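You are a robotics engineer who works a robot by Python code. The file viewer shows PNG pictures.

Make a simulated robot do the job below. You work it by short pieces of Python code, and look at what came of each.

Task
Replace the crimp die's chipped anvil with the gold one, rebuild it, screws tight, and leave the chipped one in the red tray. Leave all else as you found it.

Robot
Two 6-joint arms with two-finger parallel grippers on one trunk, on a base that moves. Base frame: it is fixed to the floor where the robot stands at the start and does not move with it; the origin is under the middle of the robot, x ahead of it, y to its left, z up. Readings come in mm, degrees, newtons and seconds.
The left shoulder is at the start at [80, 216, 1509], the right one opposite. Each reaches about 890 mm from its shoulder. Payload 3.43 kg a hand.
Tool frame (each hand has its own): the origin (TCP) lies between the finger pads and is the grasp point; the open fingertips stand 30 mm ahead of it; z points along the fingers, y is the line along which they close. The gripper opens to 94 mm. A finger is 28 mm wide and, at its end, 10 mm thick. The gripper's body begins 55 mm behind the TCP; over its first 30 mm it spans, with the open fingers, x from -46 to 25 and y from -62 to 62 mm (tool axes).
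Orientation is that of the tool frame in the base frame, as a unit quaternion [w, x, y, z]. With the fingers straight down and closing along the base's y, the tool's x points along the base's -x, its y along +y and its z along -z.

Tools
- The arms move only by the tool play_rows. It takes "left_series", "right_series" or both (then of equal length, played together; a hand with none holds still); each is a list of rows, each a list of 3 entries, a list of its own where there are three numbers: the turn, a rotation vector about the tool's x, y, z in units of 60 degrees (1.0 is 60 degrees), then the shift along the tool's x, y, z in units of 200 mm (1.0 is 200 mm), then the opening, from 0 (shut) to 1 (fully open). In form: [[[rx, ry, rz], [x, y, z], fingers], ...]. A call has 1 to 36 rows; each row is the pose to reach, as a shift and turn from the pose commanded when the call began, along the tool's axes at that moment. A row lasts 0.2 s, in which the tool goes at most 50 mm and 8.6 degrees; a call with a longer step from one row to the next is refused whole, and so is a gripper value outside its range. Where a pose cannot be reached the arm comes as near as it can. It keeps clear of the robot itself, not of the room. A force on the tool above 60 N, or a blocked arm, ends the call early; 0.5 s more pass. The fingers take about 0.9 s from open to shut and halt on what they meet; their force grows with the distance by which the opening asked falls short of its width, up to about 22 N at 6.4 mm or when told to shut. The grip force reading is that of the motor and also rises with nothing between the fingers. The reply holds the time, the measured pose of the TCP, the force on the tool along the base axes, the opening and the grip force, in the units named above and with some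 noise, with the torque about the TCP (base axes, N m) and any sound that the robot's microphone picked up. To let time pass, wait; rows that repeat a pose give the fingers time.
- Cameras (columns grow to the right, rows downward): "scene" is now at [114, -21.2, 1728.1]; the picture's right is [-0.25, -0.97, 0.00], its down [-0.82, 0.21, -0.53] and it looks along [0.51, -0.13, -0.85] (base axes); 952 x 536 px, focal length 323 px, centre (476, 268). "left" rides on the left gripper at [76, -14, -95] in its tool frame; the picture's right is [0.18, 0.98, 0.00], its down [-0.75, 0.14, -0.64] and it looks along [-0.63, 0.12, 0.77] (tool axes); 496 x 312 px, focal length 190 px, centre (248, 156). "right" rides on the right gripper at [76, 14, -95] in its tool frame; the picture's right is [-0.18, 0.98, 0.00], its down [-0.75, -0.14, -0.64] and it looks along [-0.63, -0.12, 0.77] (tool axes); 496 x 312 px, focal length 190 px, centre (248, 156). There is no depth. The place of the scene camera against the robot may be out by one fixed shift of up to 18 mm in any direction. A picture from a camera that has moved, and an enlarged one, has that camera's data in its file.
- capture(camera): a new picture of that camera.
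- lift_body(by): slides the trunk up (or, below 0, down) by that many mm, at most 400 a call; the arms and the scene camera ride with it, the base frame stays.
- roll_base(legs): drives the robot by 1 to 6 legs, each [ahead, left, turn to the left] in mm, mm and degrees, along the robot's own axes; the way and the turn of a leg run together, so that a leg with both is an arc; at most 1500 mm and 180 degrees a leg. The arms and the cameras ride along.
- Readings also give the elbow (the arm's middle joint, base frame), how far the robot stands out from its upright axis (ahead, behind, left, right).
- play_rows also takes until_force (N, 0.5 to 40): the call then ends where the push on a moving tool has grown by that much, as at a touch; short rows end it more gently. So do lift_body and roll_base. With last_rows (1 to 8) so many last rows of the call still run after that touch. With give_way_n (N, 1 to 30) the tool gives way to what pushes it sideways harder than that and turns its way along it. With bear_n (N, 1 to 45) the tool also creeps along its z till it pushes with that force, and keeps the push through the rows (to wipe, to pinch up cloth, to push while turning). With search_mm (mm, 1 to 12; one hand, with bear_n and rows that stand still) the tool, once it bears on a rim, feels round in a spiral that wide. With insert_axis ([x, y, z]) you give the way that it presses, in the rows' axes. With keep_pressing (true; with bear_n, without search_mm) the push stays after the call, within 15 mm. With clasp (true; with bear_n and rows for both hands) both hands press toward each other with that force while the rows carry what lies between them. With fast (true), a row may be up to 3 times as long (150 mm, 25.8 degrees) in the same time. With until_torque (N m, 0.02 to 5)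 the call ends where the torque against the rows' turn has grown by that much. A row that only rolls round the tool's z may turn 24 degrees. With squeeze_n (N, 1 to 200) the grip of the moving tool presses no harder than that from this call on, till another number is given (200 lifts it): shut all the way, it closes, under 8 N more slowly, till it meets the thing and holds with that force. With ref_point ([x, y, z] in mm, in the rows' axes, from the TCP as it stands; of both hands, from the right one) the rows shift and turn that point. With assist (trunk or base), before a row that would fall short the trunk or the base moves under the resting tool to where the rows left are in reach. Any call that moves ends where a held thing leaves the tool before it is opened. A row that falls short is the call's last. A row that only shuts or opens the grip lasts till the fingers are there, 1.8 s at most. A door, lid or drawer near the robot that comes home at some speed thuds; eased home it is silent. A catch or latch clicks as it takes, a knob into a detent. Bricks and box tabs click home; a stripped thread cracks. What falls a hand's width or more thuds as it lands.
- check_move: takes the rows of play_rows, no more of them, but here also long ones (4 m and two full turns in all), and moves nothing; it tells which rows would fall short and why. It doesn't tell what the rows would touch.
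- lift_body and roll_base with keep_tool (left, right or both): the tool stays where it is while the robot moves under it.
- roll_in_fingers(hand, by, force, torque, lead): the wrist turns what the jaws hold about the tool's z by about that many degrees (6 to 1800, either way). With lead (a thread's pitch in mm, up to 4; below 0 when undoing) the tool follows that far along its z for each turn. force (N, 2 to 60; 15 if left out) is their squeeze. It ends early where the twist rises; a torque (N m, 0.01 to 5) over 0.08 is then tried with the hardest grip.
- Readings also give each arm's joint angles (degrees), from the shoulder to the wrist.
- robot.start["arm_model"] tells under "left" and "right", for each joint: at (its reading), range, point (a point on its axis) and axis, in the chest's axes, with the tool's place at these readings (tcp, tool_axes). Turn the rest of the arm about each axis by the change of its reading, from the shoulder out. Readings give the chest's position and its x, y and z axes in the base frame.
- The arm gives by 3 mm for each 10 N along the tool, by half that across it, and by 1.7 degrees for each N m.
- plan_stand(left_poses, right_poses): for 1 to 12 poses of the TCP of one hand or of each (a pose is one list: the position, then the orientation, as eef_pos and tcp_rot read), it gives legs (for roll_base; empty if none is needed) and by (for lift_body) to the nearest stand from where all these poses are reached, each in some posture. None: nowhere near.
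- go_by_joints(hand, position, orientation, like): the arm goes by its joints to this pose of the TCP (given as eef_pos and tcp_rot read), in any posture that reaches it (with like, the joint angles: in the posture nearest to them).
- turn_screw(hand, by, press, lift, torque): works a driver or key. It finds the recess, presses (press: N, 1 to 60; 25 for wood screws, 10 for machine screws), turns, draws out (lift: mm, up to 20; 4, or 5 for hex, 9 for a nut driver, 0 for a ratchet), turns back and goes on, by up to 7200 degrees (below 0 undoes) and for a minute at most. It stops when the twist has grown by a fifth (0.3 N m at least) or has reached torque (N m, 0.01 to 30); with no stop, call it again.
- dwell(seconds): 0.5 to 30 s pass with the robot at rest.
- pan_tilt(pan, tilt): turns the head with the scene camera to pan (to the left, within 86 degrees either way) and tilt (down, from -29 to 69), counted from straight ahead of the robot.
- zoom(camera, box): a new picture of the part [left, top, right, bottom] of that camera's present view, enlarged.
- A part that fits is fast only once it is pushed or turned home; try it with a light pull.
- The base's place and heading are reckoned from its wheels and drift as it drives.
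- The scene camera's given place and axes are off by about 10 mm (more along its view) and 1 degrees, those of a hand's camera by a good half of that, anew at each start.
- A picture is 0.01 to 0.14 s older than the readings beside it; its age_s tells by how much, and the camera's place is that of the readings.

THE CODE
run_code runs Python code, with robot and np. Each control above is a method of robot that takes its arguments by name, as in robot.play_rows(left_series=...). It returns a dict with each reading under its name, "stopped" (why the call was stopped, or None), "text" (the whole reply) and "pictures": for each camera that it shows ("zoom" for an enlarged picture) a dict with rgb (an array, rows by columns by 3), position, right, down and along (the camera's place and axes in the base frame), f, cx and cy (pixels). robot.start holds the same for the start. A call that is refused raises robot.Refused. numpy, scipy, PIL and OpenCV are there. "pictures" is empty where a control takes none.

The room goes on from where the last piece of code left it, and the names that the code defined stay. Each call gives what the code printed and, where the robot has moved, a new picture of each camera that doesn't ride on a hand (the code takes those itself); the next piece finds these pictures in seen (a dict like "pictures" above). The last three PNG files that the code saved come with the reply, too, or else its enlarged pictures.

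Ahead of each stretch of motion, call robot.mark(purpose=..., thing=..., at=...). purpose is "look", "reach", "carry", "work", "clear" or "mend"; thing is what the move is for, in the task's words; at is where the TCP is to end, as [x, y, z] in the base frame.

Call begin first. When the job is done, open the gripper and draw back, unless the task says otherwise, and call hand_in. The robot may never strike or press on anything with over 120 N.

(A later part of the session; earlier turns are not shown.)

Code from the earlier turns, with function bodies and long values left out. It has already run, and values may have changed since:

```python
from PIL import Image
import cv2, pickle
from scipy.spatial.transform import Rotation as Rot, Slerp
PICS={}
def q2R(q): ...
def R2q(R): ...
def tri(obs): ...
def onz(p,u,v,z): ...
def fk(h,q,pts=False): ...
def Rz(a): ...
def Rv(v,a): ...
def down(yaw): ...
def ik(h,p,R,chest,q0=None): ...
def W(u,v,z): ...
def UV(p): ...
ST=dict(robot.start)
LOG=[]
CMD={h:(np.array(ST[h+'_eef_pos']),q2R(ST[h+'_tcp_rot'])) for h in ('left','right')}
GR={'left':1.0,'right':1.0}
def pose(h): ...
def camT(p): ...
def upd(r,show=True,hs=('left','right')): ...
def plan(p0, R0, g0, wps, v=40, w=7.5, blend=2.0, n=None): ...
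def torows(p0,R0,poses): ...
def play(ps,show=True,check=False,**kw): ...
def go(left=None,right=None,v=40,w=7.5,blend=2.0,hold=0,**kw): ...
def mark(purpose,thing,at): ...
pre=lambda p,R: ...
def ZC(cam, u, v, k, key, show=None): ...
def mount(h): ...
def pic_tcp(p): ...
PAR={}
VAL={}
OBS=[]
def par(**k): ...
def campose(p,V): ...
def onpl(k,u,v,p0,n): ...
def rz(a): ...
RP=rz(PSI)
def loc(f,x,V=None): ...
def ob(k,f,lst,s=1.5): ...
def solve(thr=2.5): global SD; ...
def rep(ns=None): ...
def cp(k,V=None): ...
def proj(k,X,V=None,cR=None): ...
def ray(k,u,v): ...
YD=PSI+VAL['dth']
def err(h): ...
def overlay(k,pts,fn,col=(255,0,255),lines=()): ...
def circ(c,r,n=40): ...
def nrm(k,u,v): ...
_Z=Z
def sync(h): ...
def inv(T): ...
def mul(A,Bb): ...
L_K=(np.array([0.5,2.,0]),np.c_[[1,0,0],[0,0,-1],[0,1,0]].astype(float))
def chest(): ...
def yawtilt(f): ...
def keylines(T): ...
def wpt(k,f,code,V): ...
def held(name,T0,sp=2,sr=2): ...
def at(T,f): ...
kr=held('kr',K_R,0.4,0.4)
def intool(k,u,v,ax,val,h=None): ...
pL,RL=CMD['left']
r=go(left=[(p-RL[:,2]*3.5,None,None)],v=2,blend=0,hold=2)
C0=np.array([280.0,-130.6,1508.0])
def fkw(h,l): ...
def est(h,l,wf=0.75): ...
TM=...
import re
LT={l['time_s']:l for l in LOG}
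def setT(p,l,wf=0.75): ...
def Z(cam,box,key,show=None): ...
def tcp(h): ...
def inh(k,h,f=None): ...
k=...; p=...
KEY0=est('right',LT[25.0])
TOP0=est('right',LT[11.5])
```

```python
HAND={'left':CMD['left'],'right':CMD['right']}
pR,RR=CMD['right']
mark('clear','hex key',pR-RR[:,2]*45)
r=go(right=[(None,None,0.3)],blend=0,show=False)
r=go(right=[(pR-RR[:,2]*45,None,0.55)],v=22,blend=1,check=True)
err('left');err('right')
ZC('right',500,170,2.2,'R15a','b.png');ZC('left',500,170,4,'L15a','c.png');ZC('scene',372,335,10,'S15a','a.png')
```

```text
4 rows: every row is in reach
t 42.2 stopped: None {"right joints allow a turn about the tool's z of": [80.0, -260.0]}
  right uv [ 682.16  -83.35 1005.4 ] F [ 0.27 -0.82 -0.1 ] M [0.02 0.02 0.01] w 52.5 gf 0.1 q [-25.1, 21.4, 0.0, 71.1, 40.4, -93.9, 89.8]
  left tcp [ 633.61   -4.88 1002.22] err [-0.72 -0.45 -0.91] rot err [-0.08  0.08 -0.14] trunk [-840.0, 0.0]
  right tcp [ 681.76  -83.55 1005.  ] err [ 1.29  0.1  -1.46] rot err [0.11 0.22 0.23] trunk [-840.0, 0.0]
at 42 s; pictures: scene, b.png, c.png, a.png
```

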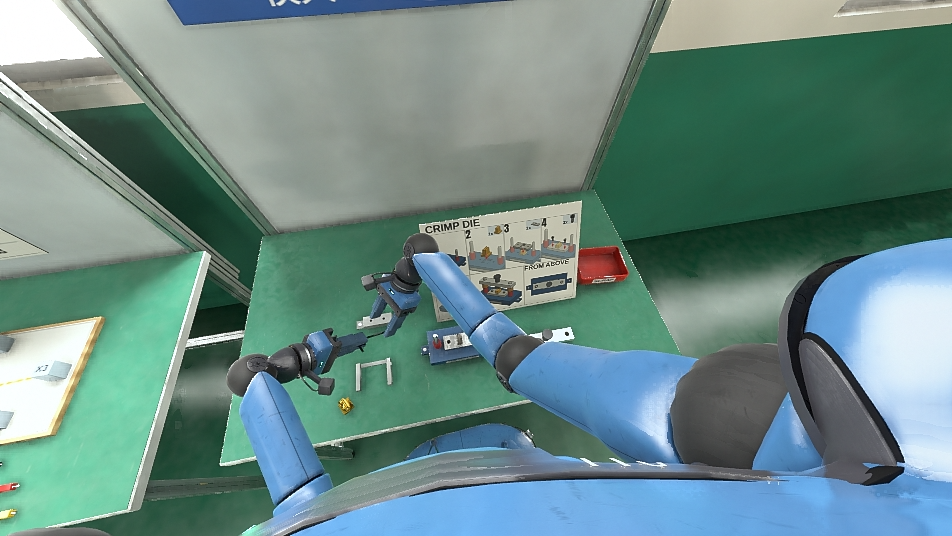

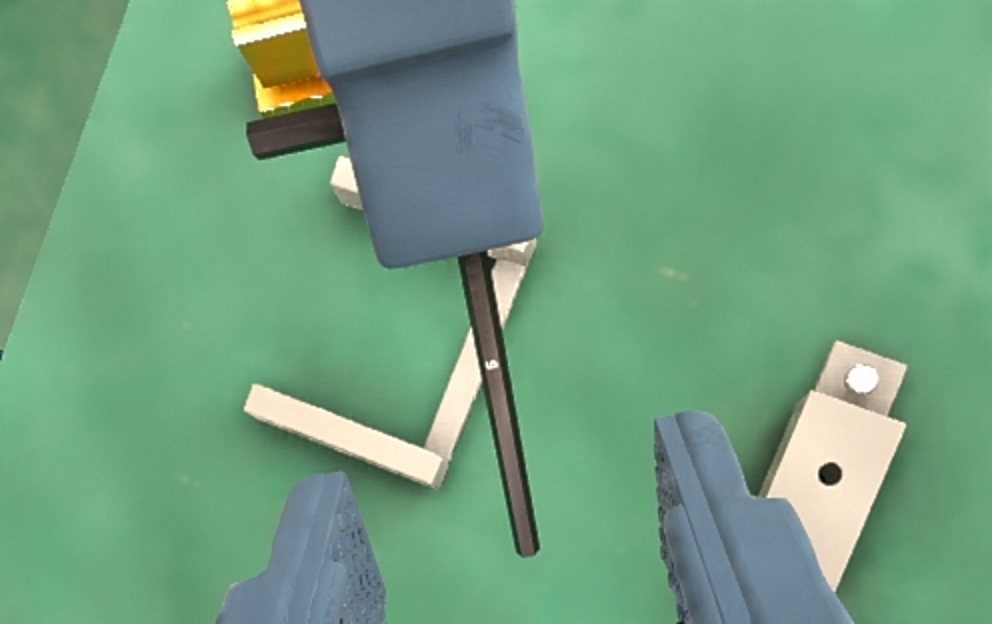

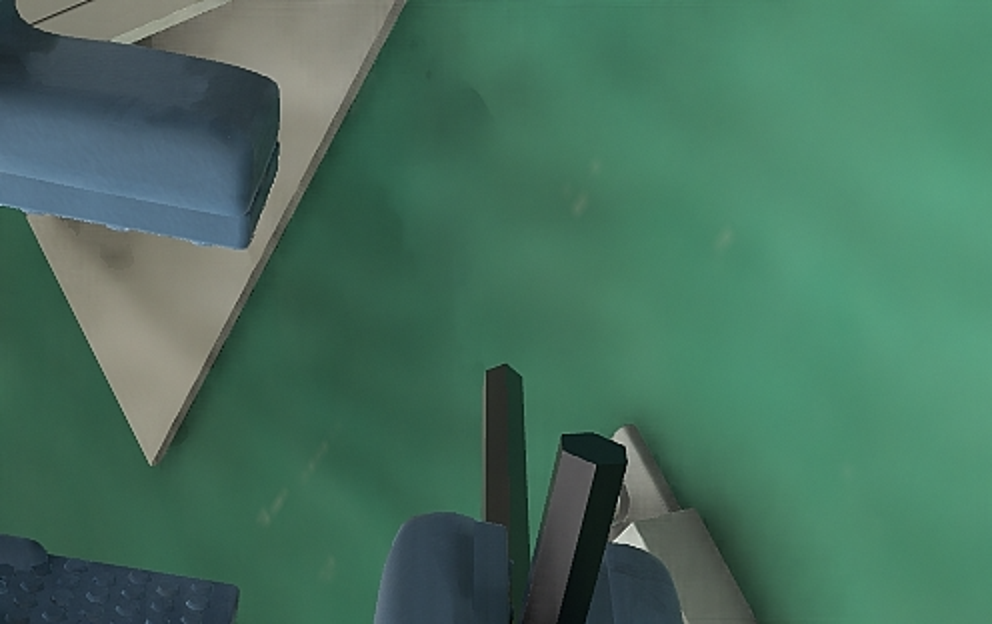

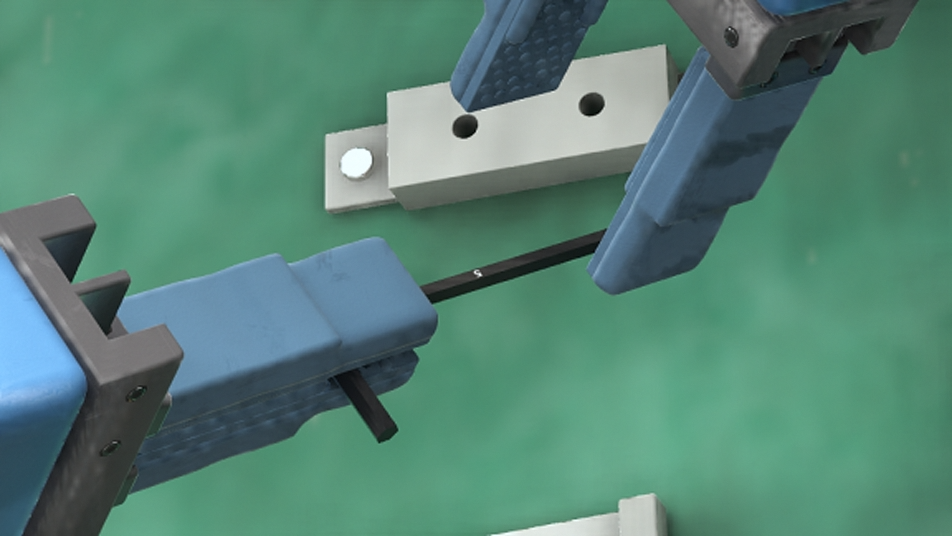

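```python
KL0=(np.array([-1.,0,7.5]),L_K[1].T)
kl=held('kl',KL0,2,1.5);PAR['kly']=(0,.2);PAR['klrx']=(0,.5)
ob('L15a',inh('L15a','left',kl),[('2.887,KL,0',503,364,1),('KS,0,0',594,448,2)])
ob('R15a',inh('R15a','left',kl),[('0,KM,2.5',492,365),('0,KL,2.5',528,556),('KS,0,0',251,140,3)],2)
ob('S15a',inh('S15a','left',kl),[('0,KM,2.5',478,273),('KS,0,0',388,434,3)],2)
ob('S15a','b',[('0,bS,bH',465,126),('0,-bS,bH',592,104),('bA,bB,bH',387,92),('bA,-bB,bH',666,45)])
solve(3);rep('klx kly klz klrx klry klrz KL KS')
TIP=mul(kl(),(np.array([0,VAL['KL'],0]),np.eye(3)))[0];print('tip in tool',TIP,'bend',kl()[0])
def SCR(s,dz=0): return loc('d',[0,s*VAL['SB'],VAL['RZ']+6+dz])
RPARK=(W(520,-450,990),RP@Rv([1,0,0],25)@RP.T@down(YD+90))
pR,RR=CMD['right']
sl=Slerp([0,1],Rot.from_matrix([RR,RPARK[1]]))
print('turn',np.degrees(Rot.from_matrix(RPARK[1]@RR.T).as_rotvec()))
wr=[(W(660,-135,1035),sl(0.12).as_matrix(),None,22),(W(560,-270,1030),sl(0.45).as_matrix(),0.65),(*RPARK,None)]
RL=down(YD)
pl=SCR(1,18)-RL@TIP
sll=Slerp([0,1],Rot.from_matrix([CMD['left'][1],RL]))
wl=[(W(612,-10,1012),sll(0.6).as_matrix(),None,2.8),(W(594,-120,1020),RL,None,22),(W(594,-218,1020),RL,None,30),(pl,RL,None,15)]
n=max(len(plan(*CMD[h],GR[h],x,40,8.2,2.)) for h,x in(('left',wl),('right',wr)))
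for a,b in zip(plan(*CMD['left'],0,wl,40,8.2,2.,n),plan(*CMD['right'],0,wr,40,8.2,2.,n)): print(UV(a[0]+a[1]@TIP),UV(b[0]+b[1]@[0,0,30]),UV(b[0]+b[1]@[90,14,-100]))
go(right=wr,left=wl,w=8.2,check='only',hold=1)
```

```text
rms 0.9199888381534017
  off R3a 0,-PB,PZ [ 1.61 -4.6 ]
  off L9d BA,BB,0 [-7.96  1.83]
  off R9a -bA,bB,bH [5.06 0.74]
klx=-0.33±0.30, kly=0.02±0.18, klz=0.04±0.57, klrx=0.32±0.32, klry=-0.24±0.98, klrz=-0.39±0.21, KL=92.84±0.35, KS=33.25±0.28
tip in tool [ -0.69  -0.56 100.36] bend [-1.33 -0.04  7.52]
turn [ 45.33 -72.2  128.69]
[672.37 -70.05 937.88] [668.97 -71.54 985.96] [ 686.92  -77.55 1143.56]
[668.2  -68.63 935.49] [663.8  -84.62 992.78] [ 675.45  -91.43 1150.94]
[662.52 -66.39 932.4 ] [ 656.65 -102.79 1002.19] [ 659.62 -111.42 1160.66]
[656.88 -63.81 929.53] [ 647.02 -122.06 1008.48] [ 640.89 -133.55 1166.67]
[651.29 -60.91 926.9 ] [ 633.5  -143.   1009.81] [ 617.71 -158.68 1166.97]
[645.77 -57.71 924.53] [ 618.03 -164.78 1008.58] [ 592.76 -185.94 1163.85]
[640.33 -54.23 922.43] [ 602.66 -186.53 1007.35] [ 568.78 -214.17 1159.94]
[634.99 -50.48 920.61] [ 587.4  -208.22 1006.14] [ 545.94 -243.24 1155.31]
[629.75 -46.57 919.1 ] [ 572.23 -229.86 1004.96] [ 524.36 -272.98 1150.03]
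[624.22 -48.41 917.97] [ 558.71 -250.87 1003.41] [ 505.74 -302.68 1143.79]
[618.2  -59.43 917.34] [ 550.62 -269.9  1000.56] [ 493.95 -330.81 1135.74]
[612.06 -74.75 917.21] [ 547.11 -287.24  996.62] [ 488.21 -357.49 1126.2 ]
[606.14 -89.88 917.52] [ 544.1  -304.33  992.62] [ 484.49 -383.98 1116.31]
[ 600.44 -104.86  918.31] [ 541.12 -321.33  988.67] [ 482.34 -410.25 1106.29]
[ 596.26 -123.24  919.21] [ 538.16 -338.23  984.78] [ 481.71 -436.12 1096.26]
[ 594.7  -148.56  919.63] [ 535.2  -355.04  980.95] [ 482.55 -461.41 1086.35]
[ 594.68 -178.17  919.64] [ 532.23 -371.75  977.18] [ 484.78 -485.98 1076.67]
[ 596.32 -204.54  919.16] [ 529.23 -388.38  973.47] [ 488.27 -509.65 1067.34]
[ 604.33 -218.1   916.8 ] [ 526.18 -404.92  969.83] [ 492.89 -532.32 1058.47]
[ 617.9  -220.45  912.82] [ 523.09 -421.34  966.25] [ 498.45 -553.8  1050.17]
[ 628.26 -221.29  909.77] [ 520.82 -433.13  963.71] [ 502.96 -568.54 1044.59]
[ 631.94 -221.59  908.69] [ 520.   -437.32  962.81] [ 504.64 -573.63 1042.69]
23 rows: right hand would fall short: row 21, 22, 23 (row 21: the arm would meet the robot's body; short by 9.0 mm and 4.0 degrees; no clear posture reaches the last pose from here; it does with the base -71.0 mm ahead and 71.0 to the left; it does with the tool turned by [-14.0, -4.0, 0.0] degrees about the base axes; with assist the robot looks for a place from which the rows are in reach)
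at 42 s; pictures: scene
```

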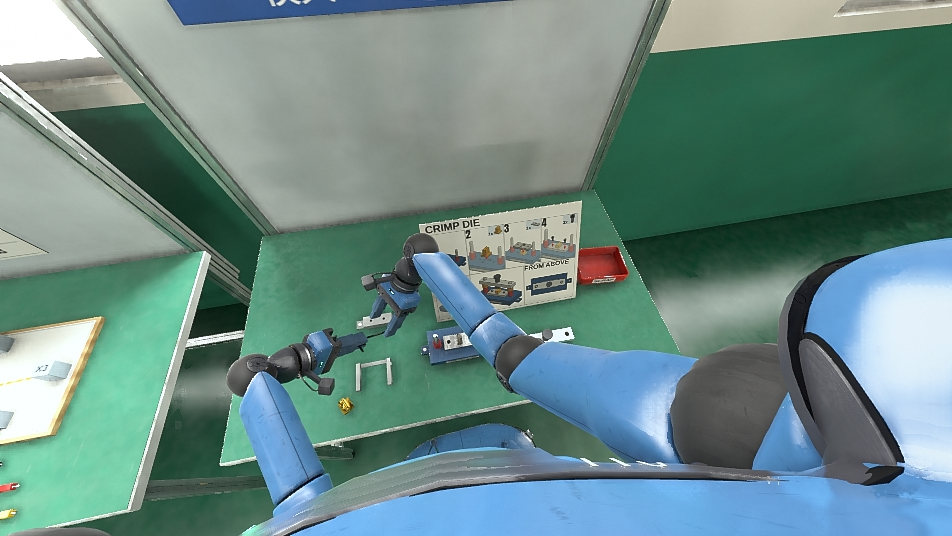

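```python
RPARK=(W(565,-470,995),RP@Rv([1,0,0],22)@RP.T@down(YD+90))
sl=Slerp([0,1],Rot.from_matrix([RR,RPARK[1]]))
wr=[(W(660,-135,1035),sl(0.12).as_matrix(),None,22),(W(590,-280,1030),sl(0.45).as_matrix(),0.65),(*RPARK,None)]
mark('carry','hex key to the left screw',pl)
r=go(right=wr,left=wl,w=8.2,check=True,hold=1)
if r:
    err('left');err('right')
    ZC('left',490,150,3.2,'L16a','a.png');Z('right',None,'R16','b.png');ZC('left',500,160,6,'L16b','c.png')
```

```text
23 rows: right hand would fall short: row 9, 10, 11, 12, 13, 14, 15 (row 9: joint 5 at its end (1 is at the shoulder); short by 18.0 mm and 5.0 degrees; another posture of the arm reaches the last pose; with assist the robot looks for a place from which the rows are in reach)
at 42 s; pictures: scene
```

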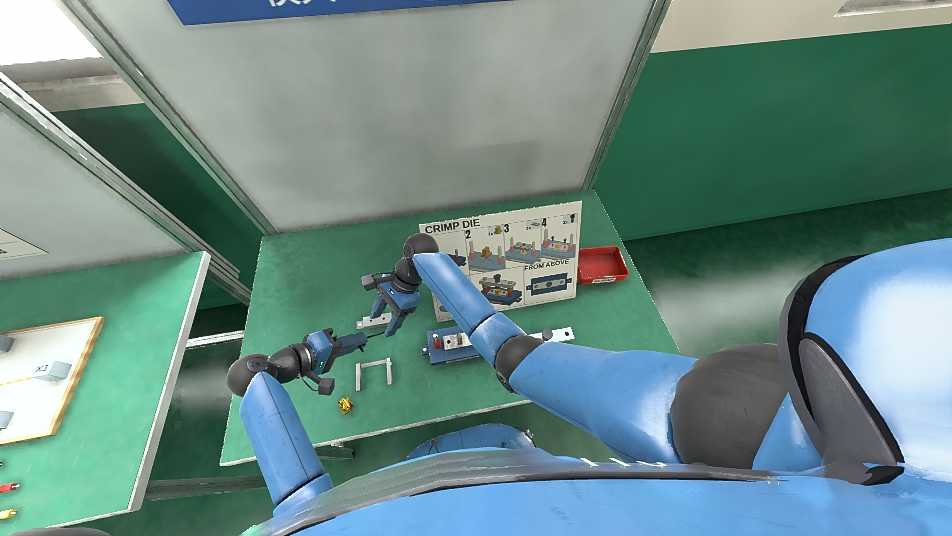

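```python
def ori(yaw,ti=0,az=0): return RP@Rv(rz(az)@[1,0,0],ti)@RP.T@down(YD+yaw)
wr=[(W(662,-135,1030),ori(-45,34,18),None,22),(W(600,-290,1022),ori(12,24,-5),0.65),(*RPARK,None)]
mark('carry','hex key to the left screw',pl)
r=go(right=wr,left=wl,w=8.2,check=True,hold=1)
if r:
    err('left');err('right')
    ZC('left',490,150,3.2,'L16a','a.png');Z('right',None,'R16','b.png');ZC('left',500,160,6,'L16b','c.png')
```

```text
23 rows: every row is in reach
t 47.1 stopped: None {"left joints allow a turn about the tool's z of": [200.0, -130.0], "right joints allow a turn about the tool's z of": [280.0, -60.0]}
  left uv [ 630.02 -220.67 1009.8 ] F [-0.51  0.05  0.3 ] M [-0.   -0.01 -0.02] w 4.3 gf 21.8 q [-36.8, 8.0, 0.0, 99.4, 0.5, -107.0, 33.9]
  right uv [ 565.95 -470.6   993.2 ] F [-1.15  0.35  0.1 ] M [-0.02  0.01 -0.01] w 61.1 gf 0.1 q [29.3, -11.8, 0.0, 115.1, 21.3, -112.4, -110.0]
  left tcp [ 630.65 -220.06 1009.26] err [-0.61  0.97  0.21] rot err [-0.6  -0.05 -0.09] trunk [-840.0, 0.0]
  right tcp [ 565.46 -470.63  993.11] err [ 0.46 -0.63 -1.89] rot err [ 0.17 -0.11  0.27] trunk [-840.0, 0.0]
at 47 s; pictures: scene, a.png, b.png, c.png
```

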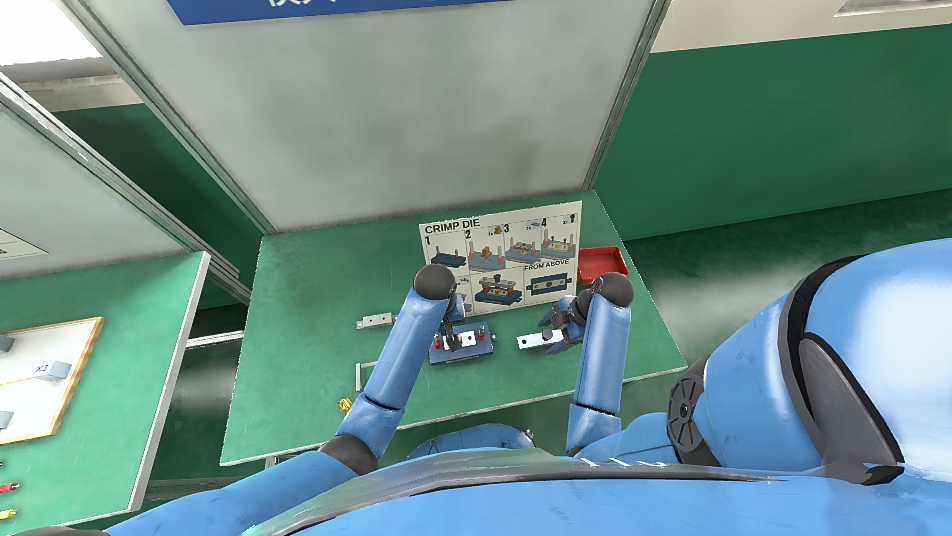

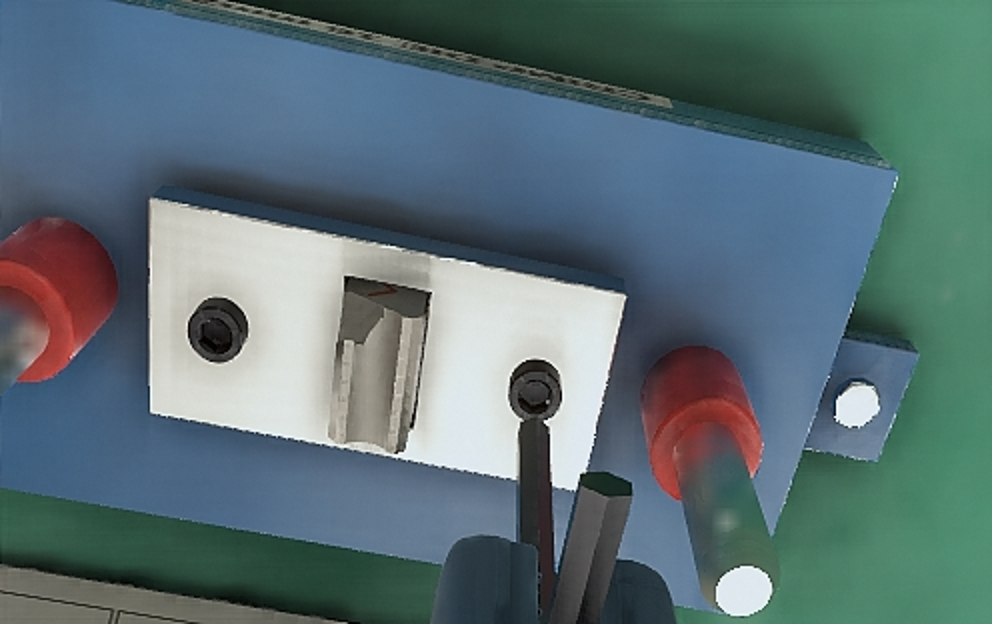

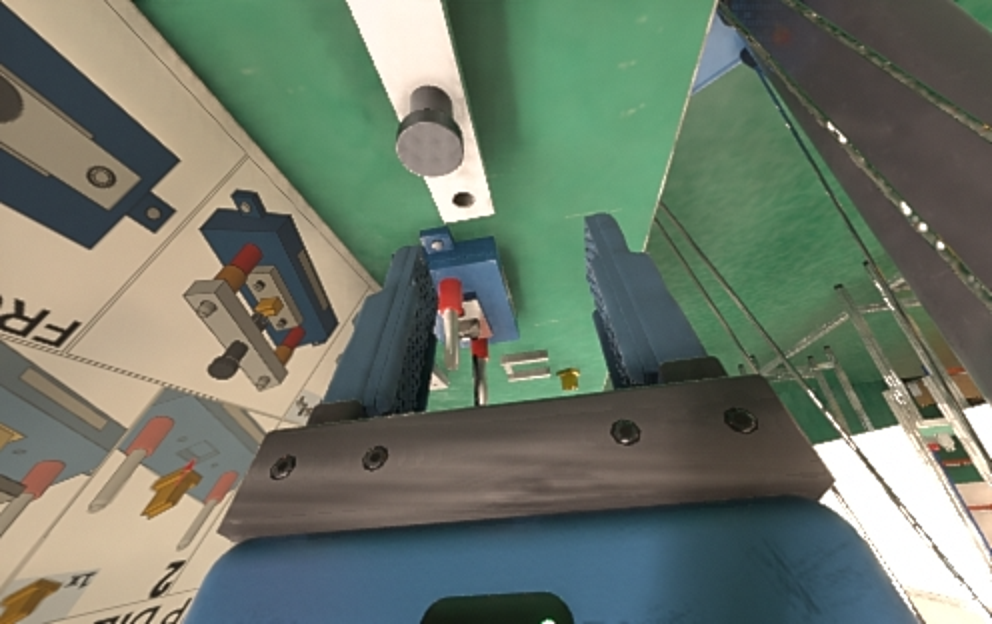

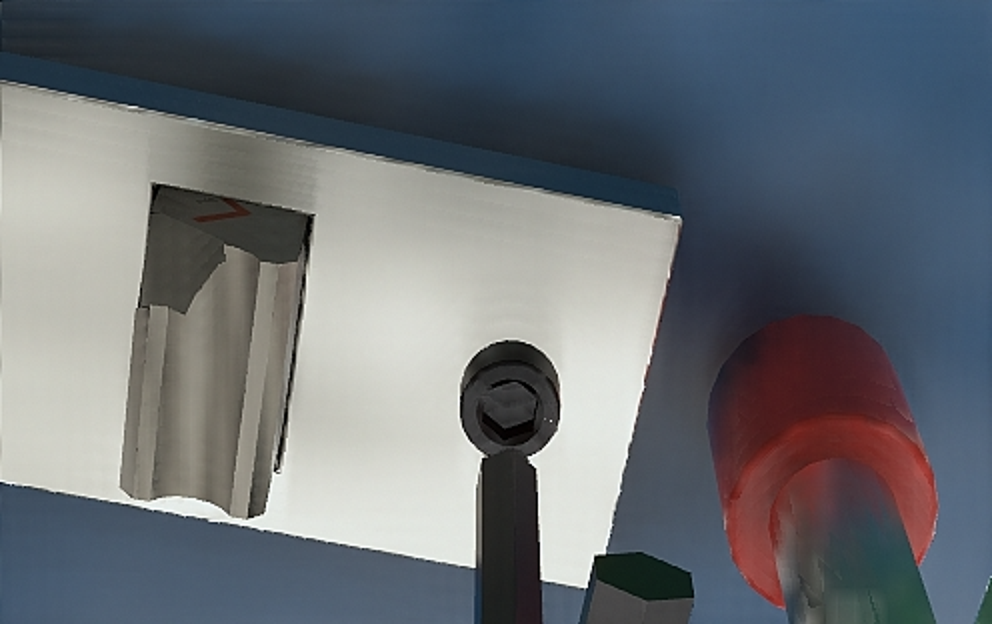

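```python
ob('L16a','d',[('-RA,-RB,RZ',149,196),('-RA,RB,RZ',628,294),('RA,-RB,RZ',150,413),('-BA,BB,BH',900,171),('0,EB,EZ',856,404),('0,PB,PZ',743,591),('0,-SB,RZ+6',216,334),('0,SB,RZ+6',535,396)],2)
ob('L16b','d',[('-RA,RB,RZ',683,218),('RA,RB,RZ',599,590),('0,SB,RZ+6',510,410)],3)
solve(3.5);rep('du dv dth SB RZ TZ0')
def rect(k,c,half=8,sc=30,gam=0.55):
    # top view of plane z=c[2] round c: up = +u (away), left = +v
    n=int(2*half*sc);g=(half-(np.arange(n)+.5)/sc)
    A,Bb=np.meshgrid(g,g,indexing='ij');Rd=RP@rz(VAL['dth'])
    X=np.array(c)+A[...,None]*Rd[:,0]+Bb[...,None]*Rd[:,1]
    uv=proj(k,X)/(1 if PICS[k]['cam']=='scene' else 2)-.5
    im=cv2.remap(PICS[k]['rgb'],uv[...,0].astype('f4'),uv[...,1].astype('f4'),cv2.INTER_CUBIC)
    im=(255*(im/255.)**gam).astype('u1');cv2.drawMarker(im,(n//2,n//2),(255,0,255),cv2.MARKER_CROSS,14,1);return im
def show(k,fn,gam=0.6,rot=0):
    im=PICS[k]['rgb'];s=1 if PICS[k]['cam']=='scene' else 2
    im=cv2.resize((255*(im/255.)**gam).astype('u1'),None,fx=s,fy=s,interpolation=cv2.INTER_CUBIC);Image.fromarray(np.rot90(im,rot)).save(fn)
def ZW(cam,X,k,key,fn=None):
    Z(cam,None,'Xx_');u,v=proj('Xx_',X);return ZC(cam,u,v,k,key,fn)
ZW('left',SCR(-1),6,'L16c')
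Image.fromarray(np.hstack([rect('L16b',SCR(1)),rect('L16c',SCR(-1))])).save('a.png')
TIP=mul(kl(),(np.array([0,VAL['KL'],0]),np.eye(3)))[0]
overlay('L16b',[],'b.png',lines=keylines(mul(tcp('left'),kl()))+[circ(SCR(1),5)])
ZW('right',SCR(1),6,'R16a');show('R16a','c.png',0.8,2)
print(UV(tcp('left')[0]+tcp('left')[1]@TIP-SCR(1)))
```

```text
rms 0.9484755796825465
du=631.57±0.11, dv=-250.23±0.10, dth=-0.60±0.05, SB=29.05±0.16, RZ=34.16±0.26, TZ0=850.30±0.30
[-0.24 -0.57 18.47]
at 47 s; pictures: a.png, b.png, c.png
```

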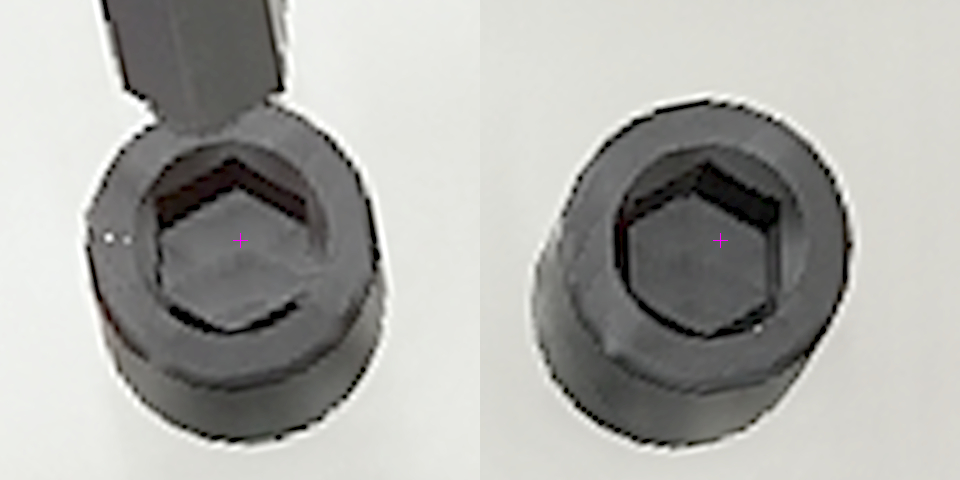

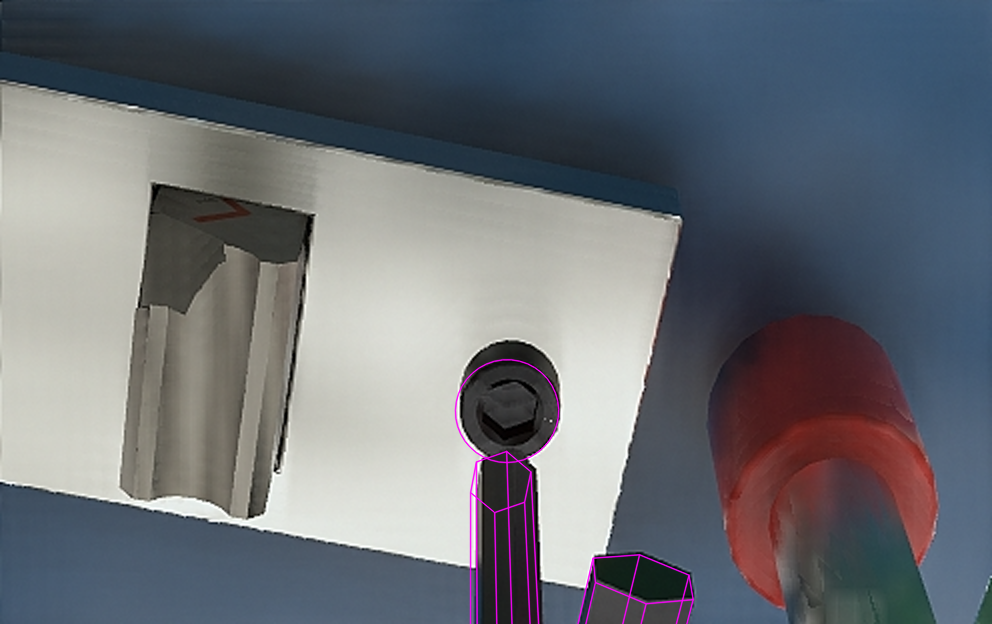

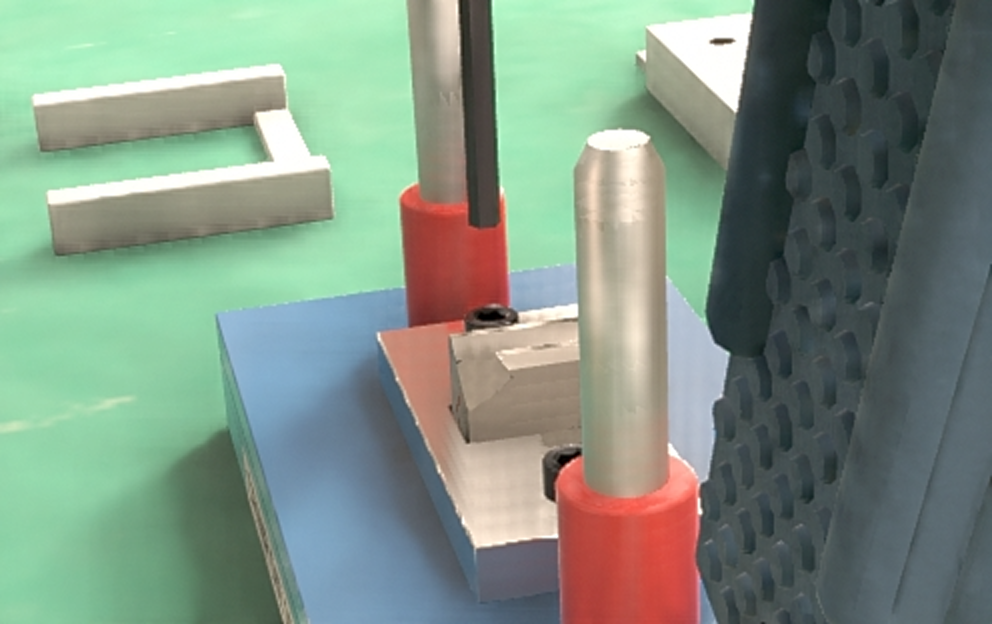

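```python
ob('R16a',inh('R16a','left',kl),[('0,KL,2.5',485,227)],2)
ob('R16a','d',[('0,SB,RZ+6',491,315),('0,-PB,PZ',618,139),('-RA,RB,RZ',377,332),('-RA,-RB,RZ',476,548),('-BA,BB,BH',217,314),('-RA,-RB,BH',479,601)],3)
ob('L16b',inh('L16b','left',kl),[('2.887,KL,0',510,449,1.5)])
solve(3.5);rep('du dv SB RZ TZ0 klx klz klry')
TIP=mul(kl(),(np.array([0,VAL['KL'],0]),np.eye(3)))[0];print(TIP)
def tip(): p,R=tcp('left');return p+R@TIP
print(UV(tip()-SCR(1)))
sync('left')
RL=down(YD)
mark('reach','left screw',SCR(1,-3)-RL@TIP)
r=go(left=[(SCR(1,2.5)-RL@TIP,RL,None)],v=6,blend=1.5,hold=1)
err('left');print(UV(tip()-SCR(1)))
ZC('left',500,160,6,'L17b');show('L17b','a.png');ZW('right',SCR(1),6,'R17a');show('R17a','c.png',0.8,2)
```

```text
rms 16.180758114491997
  off R16a 0,KL,2.5 [  8.33 167.2 ]
  off R16a 0,-PB,PZ [-252.67  346.96]
  off R16a -RA,RB,RZ [231.18 -38.17]
  off R16a -RA,-RB,RZ [  33.63 -471.63]
  off R16a -BA,BB,BH [553.34   0.63]
  off R16a -RA,-RB,BH [  27.42 -580.16]
du=631.54±0.10, dv=-250.13±0.10, SB=29.01±0.16, RZ=34.44±0.26, TZ0=850.60±0.30, klx=-0.50±0.29, klz=-0.18±0.57, klry=-0.65±1.00
[ -1.27  -0.41 101.38]
[ 0.17 -0.42 16.87]
t 48.1 stopped: None {"left joints allow a turn about the tool's z of": [200.0, -130.0]}
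  left uv [ 631.04 -221.09  996.3 ] F [0.32 0.01 0.  ] M [0.05 0.02 0.  ] w 4.3 gf 21.5 q [-37.5, 7.9, 0.0, 96.9, -0.4, -104.8, 34.3]
  left tcp [ 630.35 -221.35  995.01] err [-0.22 -0.65  0.1 ] rot err [ 0.33 -0.18 -0.1 ] trunk [-840.0, 0.0]
[ 0.1  -0.07  2.61]
at 48 s; pictures: scene, a.png, c.png
```

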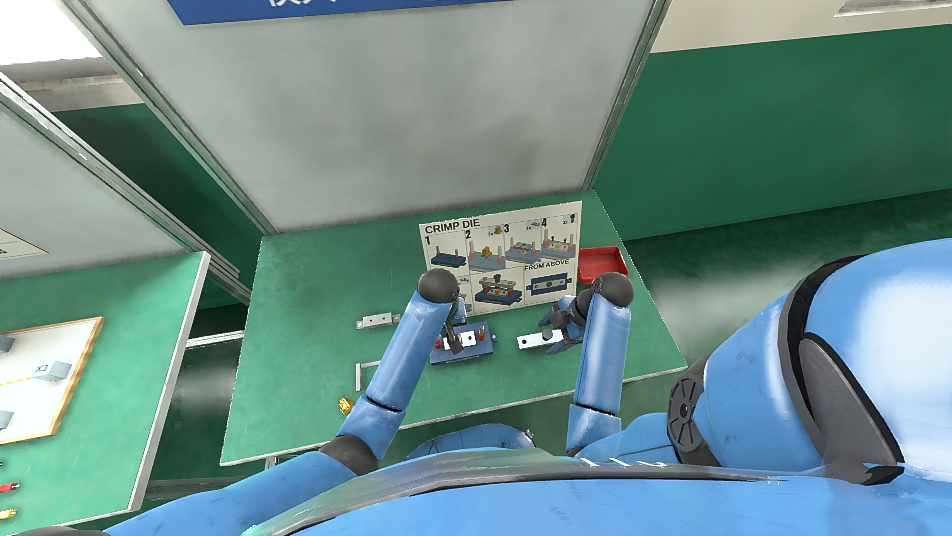

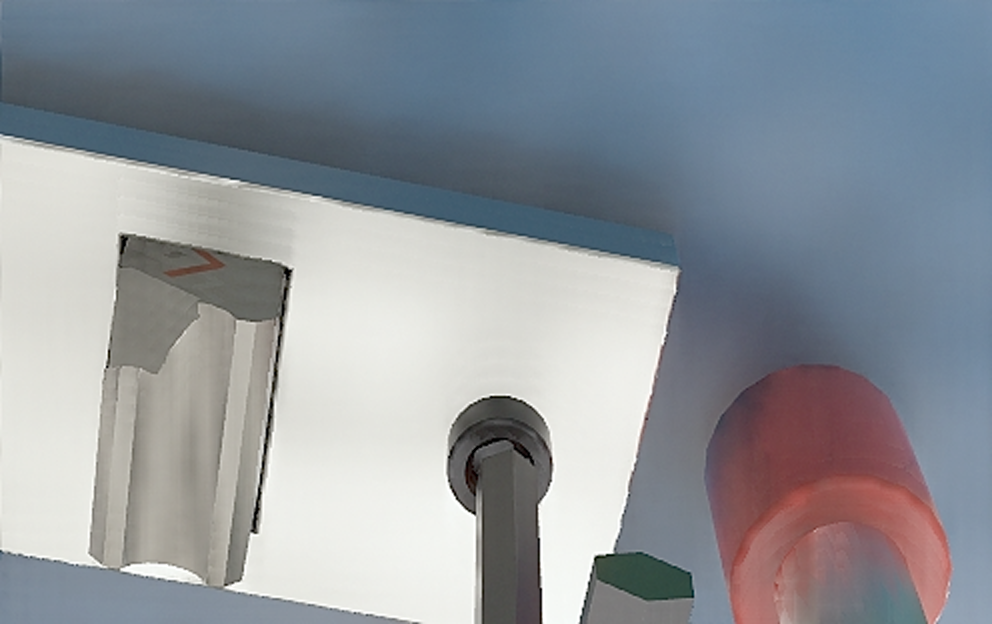

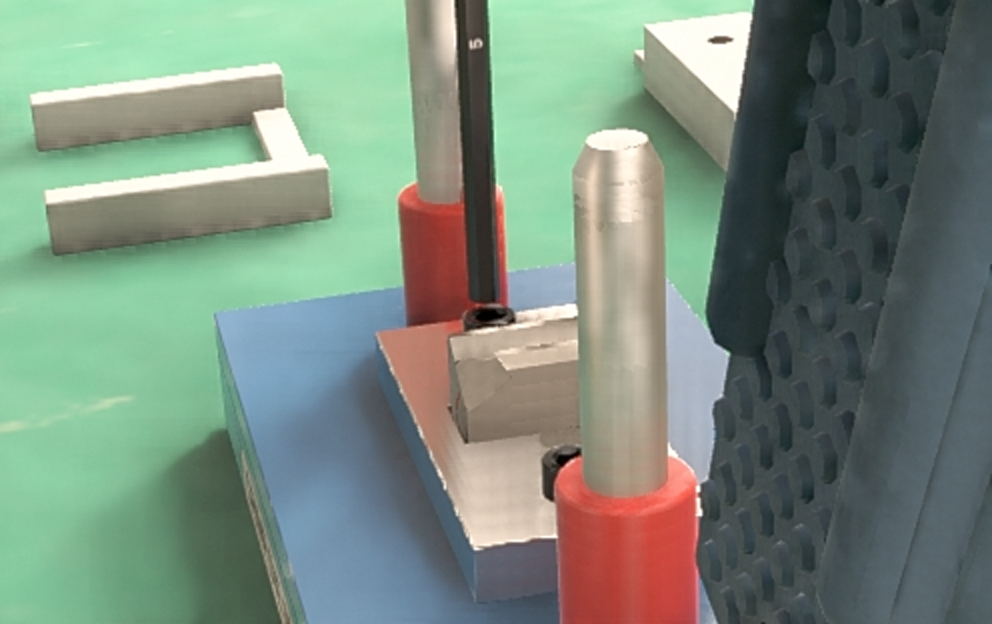

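```python
OBS[:]=[o[:4]+(np.array([992,624])-o[4],o[5]) if o[0]=='R16a' else o for o in OBS]
ob('R17a',inh('R17a','left',kl),[('0,KL,2.5',992-485,624-303),('0,KM,2.5',992-476,624-44)],2)
ob('L17b','d',[('0,SB,RZ+6',500,467),('-RA,RB,RZ',681,268)],4)
solve(3.5);rep('du dv SB RZ TZ0 klx klz klry')
TIP=mul(kl(),(np.array([0,VAL['KL'],0]),np.eye(3)))[0];print(TIP)
s=onz('L17b',500,467,SCR(1)[2]);e=s-tip();print('to go',UV(e),'model',UV(SCR(1)-tip()))
print('side view',UV(onpl('R17a',992-489,624-314,SCR(1),RP[:,1])-onpl('R17a',992-485,624-299,SCR(1),RP[:,1])))
e[2]=0;p=CMD['left'][0]+e
r=go(left=[(p-[0,0,1],None,None,1.2),(p-[0,0,8.5],None,None)],v=1.5,blend=0,until_force=4)
err('left');print(UV(tip()-SCR(1)))
ZC('left',500,160,6,'L18b');show('L18b','a.png');ZW('right',SCR(1),6,'R18a');show('R18a','c.png',0.8,2)
```

```text
rms 0.9590196971757082
  off R3a 0,-PB,PZ [ 1.32 -5.73]
du=631.50±0.10, dv=-250.32±0.10, SB=29.02±0.15, RZ=34.27±0.25, TZ0=850.57±0.28, klx=-0.32±0.27, klz=0.35±0.55, klry=0.11±0.95
[ -0.64  -0.59 100.23]
to go [ 0.36 -0.12 -3.93] model [ 0.52  0.07 -3.93]
side view [ 0.58 -0.   -2.99]
t 49.5 stopped: None {"left joints allow a turn about the tool's z of": [200.0, -130.0]}
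  left uv [ 631.2  -220.93  987.8 ] F [0.11 0.7  2.2 ] M [-0.04  0.05 -0.01] w 4.3 gf 22.1 q [-37.4, 7.9, 0.0, 95.6, -0.4, -103.6, 34.3]
  left tcp [ 630.91 -221.09  987.55] err [-0.02 -0.27  1.15] rot err [ 0.39 -0.19 -0.03] trunk [-840.0, 0.0]
[ 0.06  0.31 -3.52]
at 50 s; pictures: scene, a.png, c.png
```

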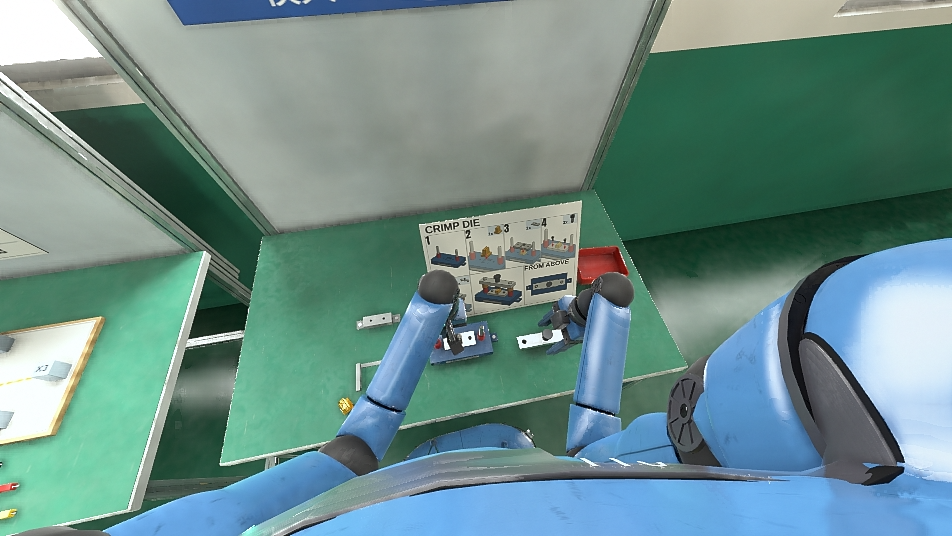

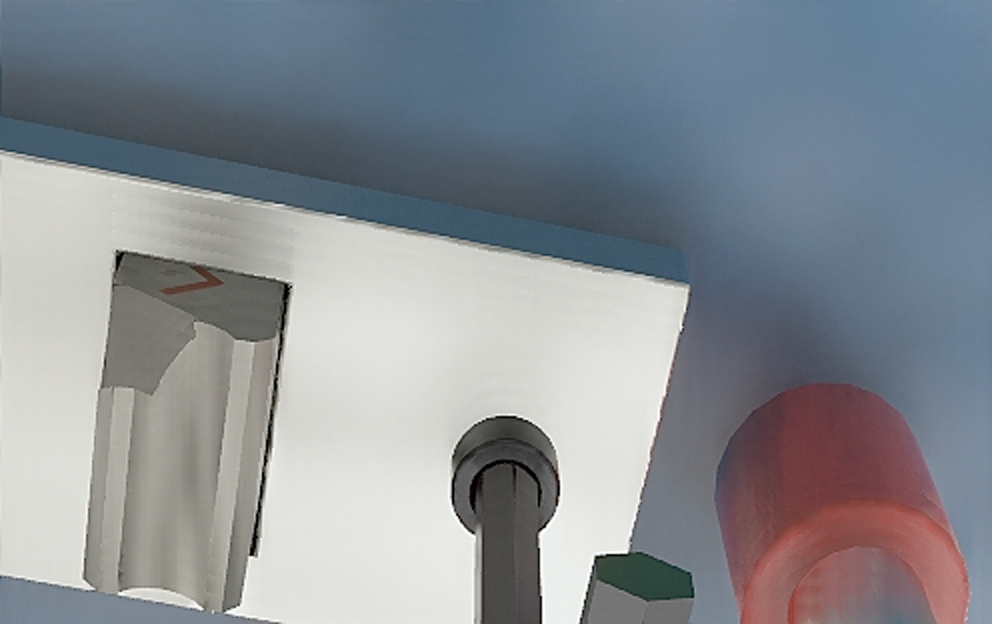

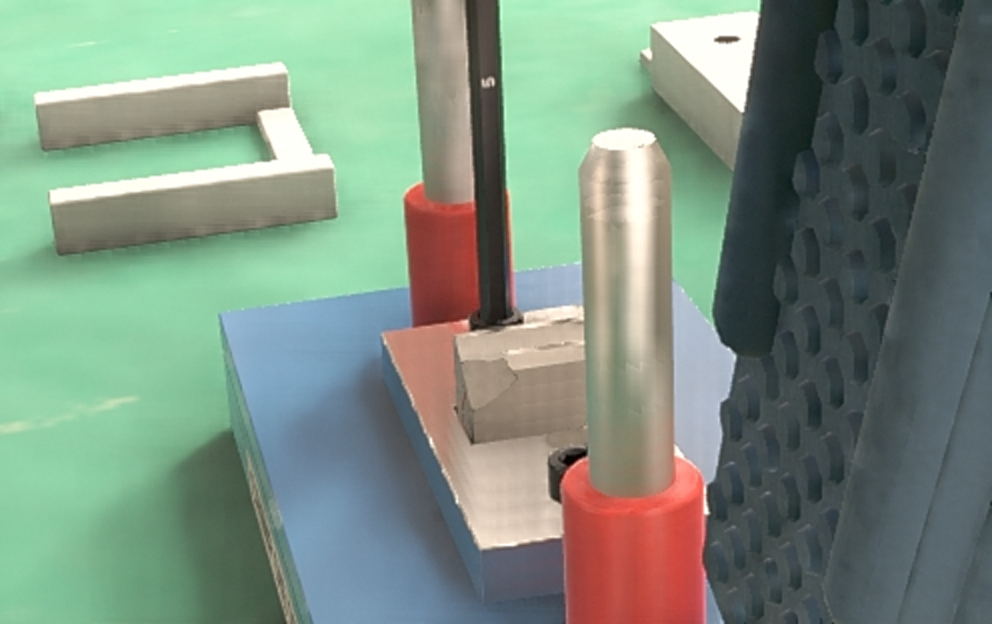

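```python
YAW=0.0
def kr_rows(steps,show=True,**kw):
    # steps: (yaw change [deg, ccw from above], world shift of the key tip), both from the start of the call
    global YAW
    p0,R0=CMD['left'];q7=ST['left_joint angles'][6];t0=tip()
    rows=[[[0,0,-a/60],(R0.T@np.array(d,float)/200).tolist(),0] for a,d in steps]
    r=robot.play_rows(left_series=rows,ref_point=TIP.tolist(),**kw);upd(r,False)
    a,d=steps[-1]
    if r['stopped']:
        a=ST['left_joint angles'][6]-q7 if a else 0;d=np.array([d[0],d[1],(tip()-t0)[2]-0.3*ST['left_contact_force'][2]])
    R=R0@rz(-a);CMD['left']=(p0+R0@TIP+d-R@TIP,R);YAW+=a
    if show:
        F=r.get('left_mean force',r['left_contact_force'])
        print(f"t {r['time_s']} yaw {YAW:.1f} q7 {ST['left_joint angles'][6]} tip",UV(tip()-SCR(SIDE)),'F',UV(F),'M',UV(r['left_moment']),'w',r['left_grip_width'],(r['stopped'] or '')[:90],{k:v for k,v in r.items() if 'sound' in k.lower() or 'hear' in k.lower() or 'micro' in k.lower()} or '')
    return r
SIDE=1
mark('work','left screw',CMD['left'][0])
pk=0
for i in range(6):
    r=kr_rows([(2.5,[0,0,-0.4*(i==0)]),(5,[0,0,-0.5*(i==0)])])
    m=abs(r['left_moment'][2]);pk=max(pk,m)
    if r['left_grip_width']>6.5 or (pk>0.15 and m<pk*0.6): break
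ZC('left',500,170,4,'L19');show('L19','a.png')
```

```text
t 50.3 yaw 5.0 q7 39.2 tip [ 0.31  0.16 -3.3 ] F [-1.13 -0.59  5.4 ] M [-0.05  0.04 -0.01] w 4.3  
t 50.9 yaw 10.0 q7 44.3 tip [ 0.15  0.25 -3.26] F [0.18 0.26 5.4 ] M [ 0.05 -0.09  0.01] w 4.3  
t 51.5 yaw 15.0 q7 49.1 tip [ 0.52 -0.14 -3.04] F [1.   0.53 4.6 ] M [ 0.02 -0.09  0.  ] w 4.3  
t 52.1 yaw 20.0 q7 54.2 tip [ 0.51  0.02 -3.09] F [1.8  0.07 5.2 ] M [ 0.01 -0.09 -0.02] w 4.3  
t 52.7 yaw 25.0 q7 58.9 tip [ 0.08  0.13 -3.32] F [ 0.27 -0.82  4.3 ] M [-0.01 -0.06  0.  ] w 4.3  
t 53.3 yaw 30.0 q7 64.2 tip [ 0.33  0.36 -3.21] F [1.1 0.5 5.8] M [ 0.04 -0.04 -0.03] w 4.3
at 53 s; pictures: scene, a.png
```

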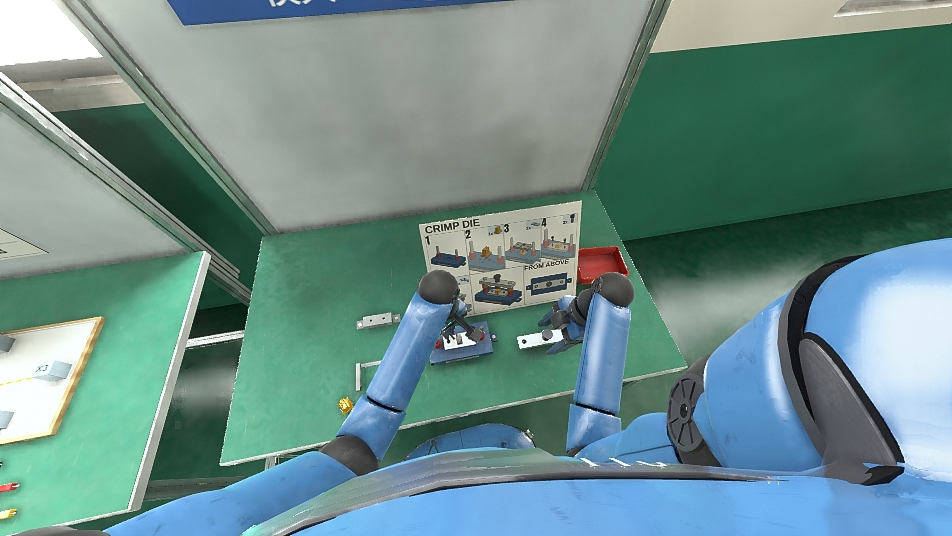

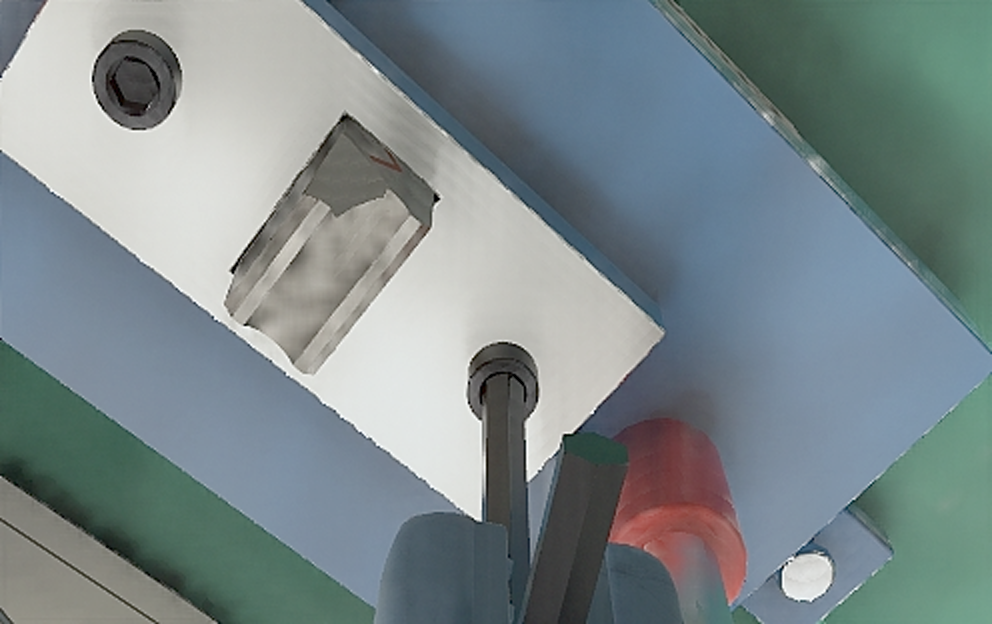

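```python
print(r['text'])
ZC('left',500,175,6,'L19b')
a=PICS['L19b']['rgb'];u,v=proj('L19b',SCR(1))/2
b=PICS['L18b']['rgb'];u2,v2=proj('L18b',SCR(1))/2
def crop(a,u,v,h=36,s=7,g=0.5): return cv2.resize((255*np.clip(a[int(v)-h:int(v)+h,int(u)-h:int(u)+h]/110.,0,1)**g).astype('u1'),None,fx=s,fy=s,interpolation=cv2.INTER_CUBIC)
Image.fromarray(np.hstack([crop(b,u2,v2),crop(a,u,v)])).save('a.png')
```

```text
time_s: 53.3
left_eef_pos: [668.0, -24.6, 987.6]
left_tcp_rot: [0.003, -0.391, 0.92, 0.002]
left_contact_force: [0.9, 0.8, 5.8]
left_moment: [0.05, -0.03, -0.03]
left_grip_width: 4.3
left_gripper_force: 21.6
left_joint angles: [-37.4, 7.8, 0.0, 95.8, -0.4, -103.5, 64.2]
left_elbow: [367.9, 70.8, 1153.9]
right_eef_pos: [679.6, -282.1, 993.3]
right_tcp_rot: [-0.113, 0.787, -0.587, -0.155]
right_contact_force: [-0.6, -0.1, 0.1]
right_moment: [0.0, 0.02, 0.01]
right_grip_width: 61.1
right_gripper_force: 0.0
right_joint angles: [29.2, -11.8, 0.0, 115.1, 21.3, -112.3, -109.9]
right_elbow: [389.2, -301.8, 1144.6]
left joints allow a turn about the tool's z of: [230.0, -100.0]
trunk travel left (down, up): [-840.0, 0.0]
robot x, y, heading: [281.5, -131.8, 19.3]
stands out: [454.0, 353.0, 380.0, 414.0]
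chest position: [279.8, -130.6, 1508.0]
chest axes: [[0.9438, 0.3305, 0.0002], [-0.3305, 0.9438, 0.0001], [-0.0001, -0.0002, 1.0]]
head pan, tilt: [-14.3, 58.2]
at 53 s; pictures: a.png
```

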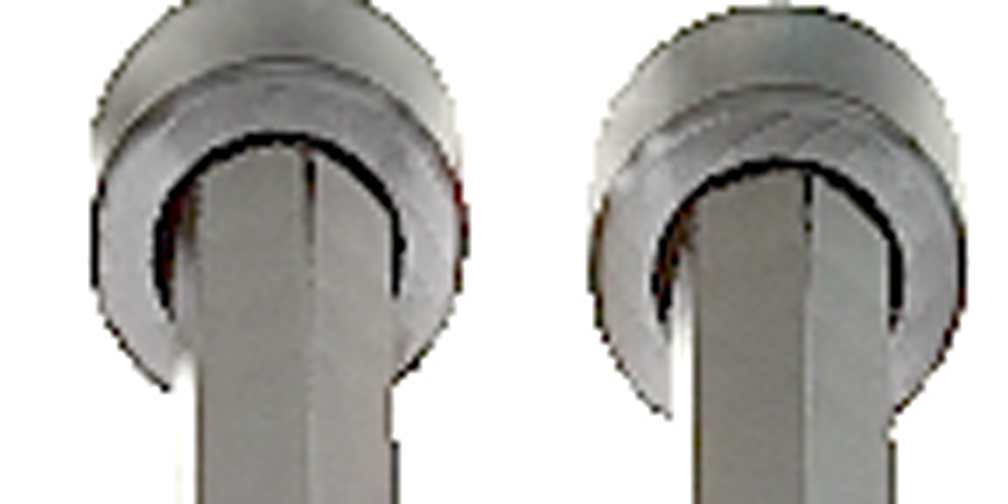

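```python
r=kr_rows([(a,[0,0,a/360]) for a in (8,20,35,50,62,70)],until_torque=0.3)
if not r['stopped']:
    print(robot.check_move(left_series=[[[0,0,a/60],[0,0,-0.06],0] for a in range(20,301,20)])['text'])
    r=kr_rows([(0,[0,0,4]),(0,[0,0,10]),(0,[0,0,15])])
    ZC('left',500,160,6,'L20b');show('L20b','b.png');Image.fromarray(rect('L20b',SCR(1))).save('a.png')
```

```text
t 54.9 yaw 100.0 q7 134.3 tip [-0.22  0.73 -3.41] F [-0.01 -1.04  3.6 ] M [ 0.02 -0.05 -0.01] w 4.3  
every row is in reach
t 55.9 yaw 100.0 q7 134.3 tip [-0.27  0.47 10.47] F [ 0.4   0.61 -1.1 ] M [-0.02  0.02 -0.05] w 4.3
at 56 s; pictures: scene, b.png, a.png
```

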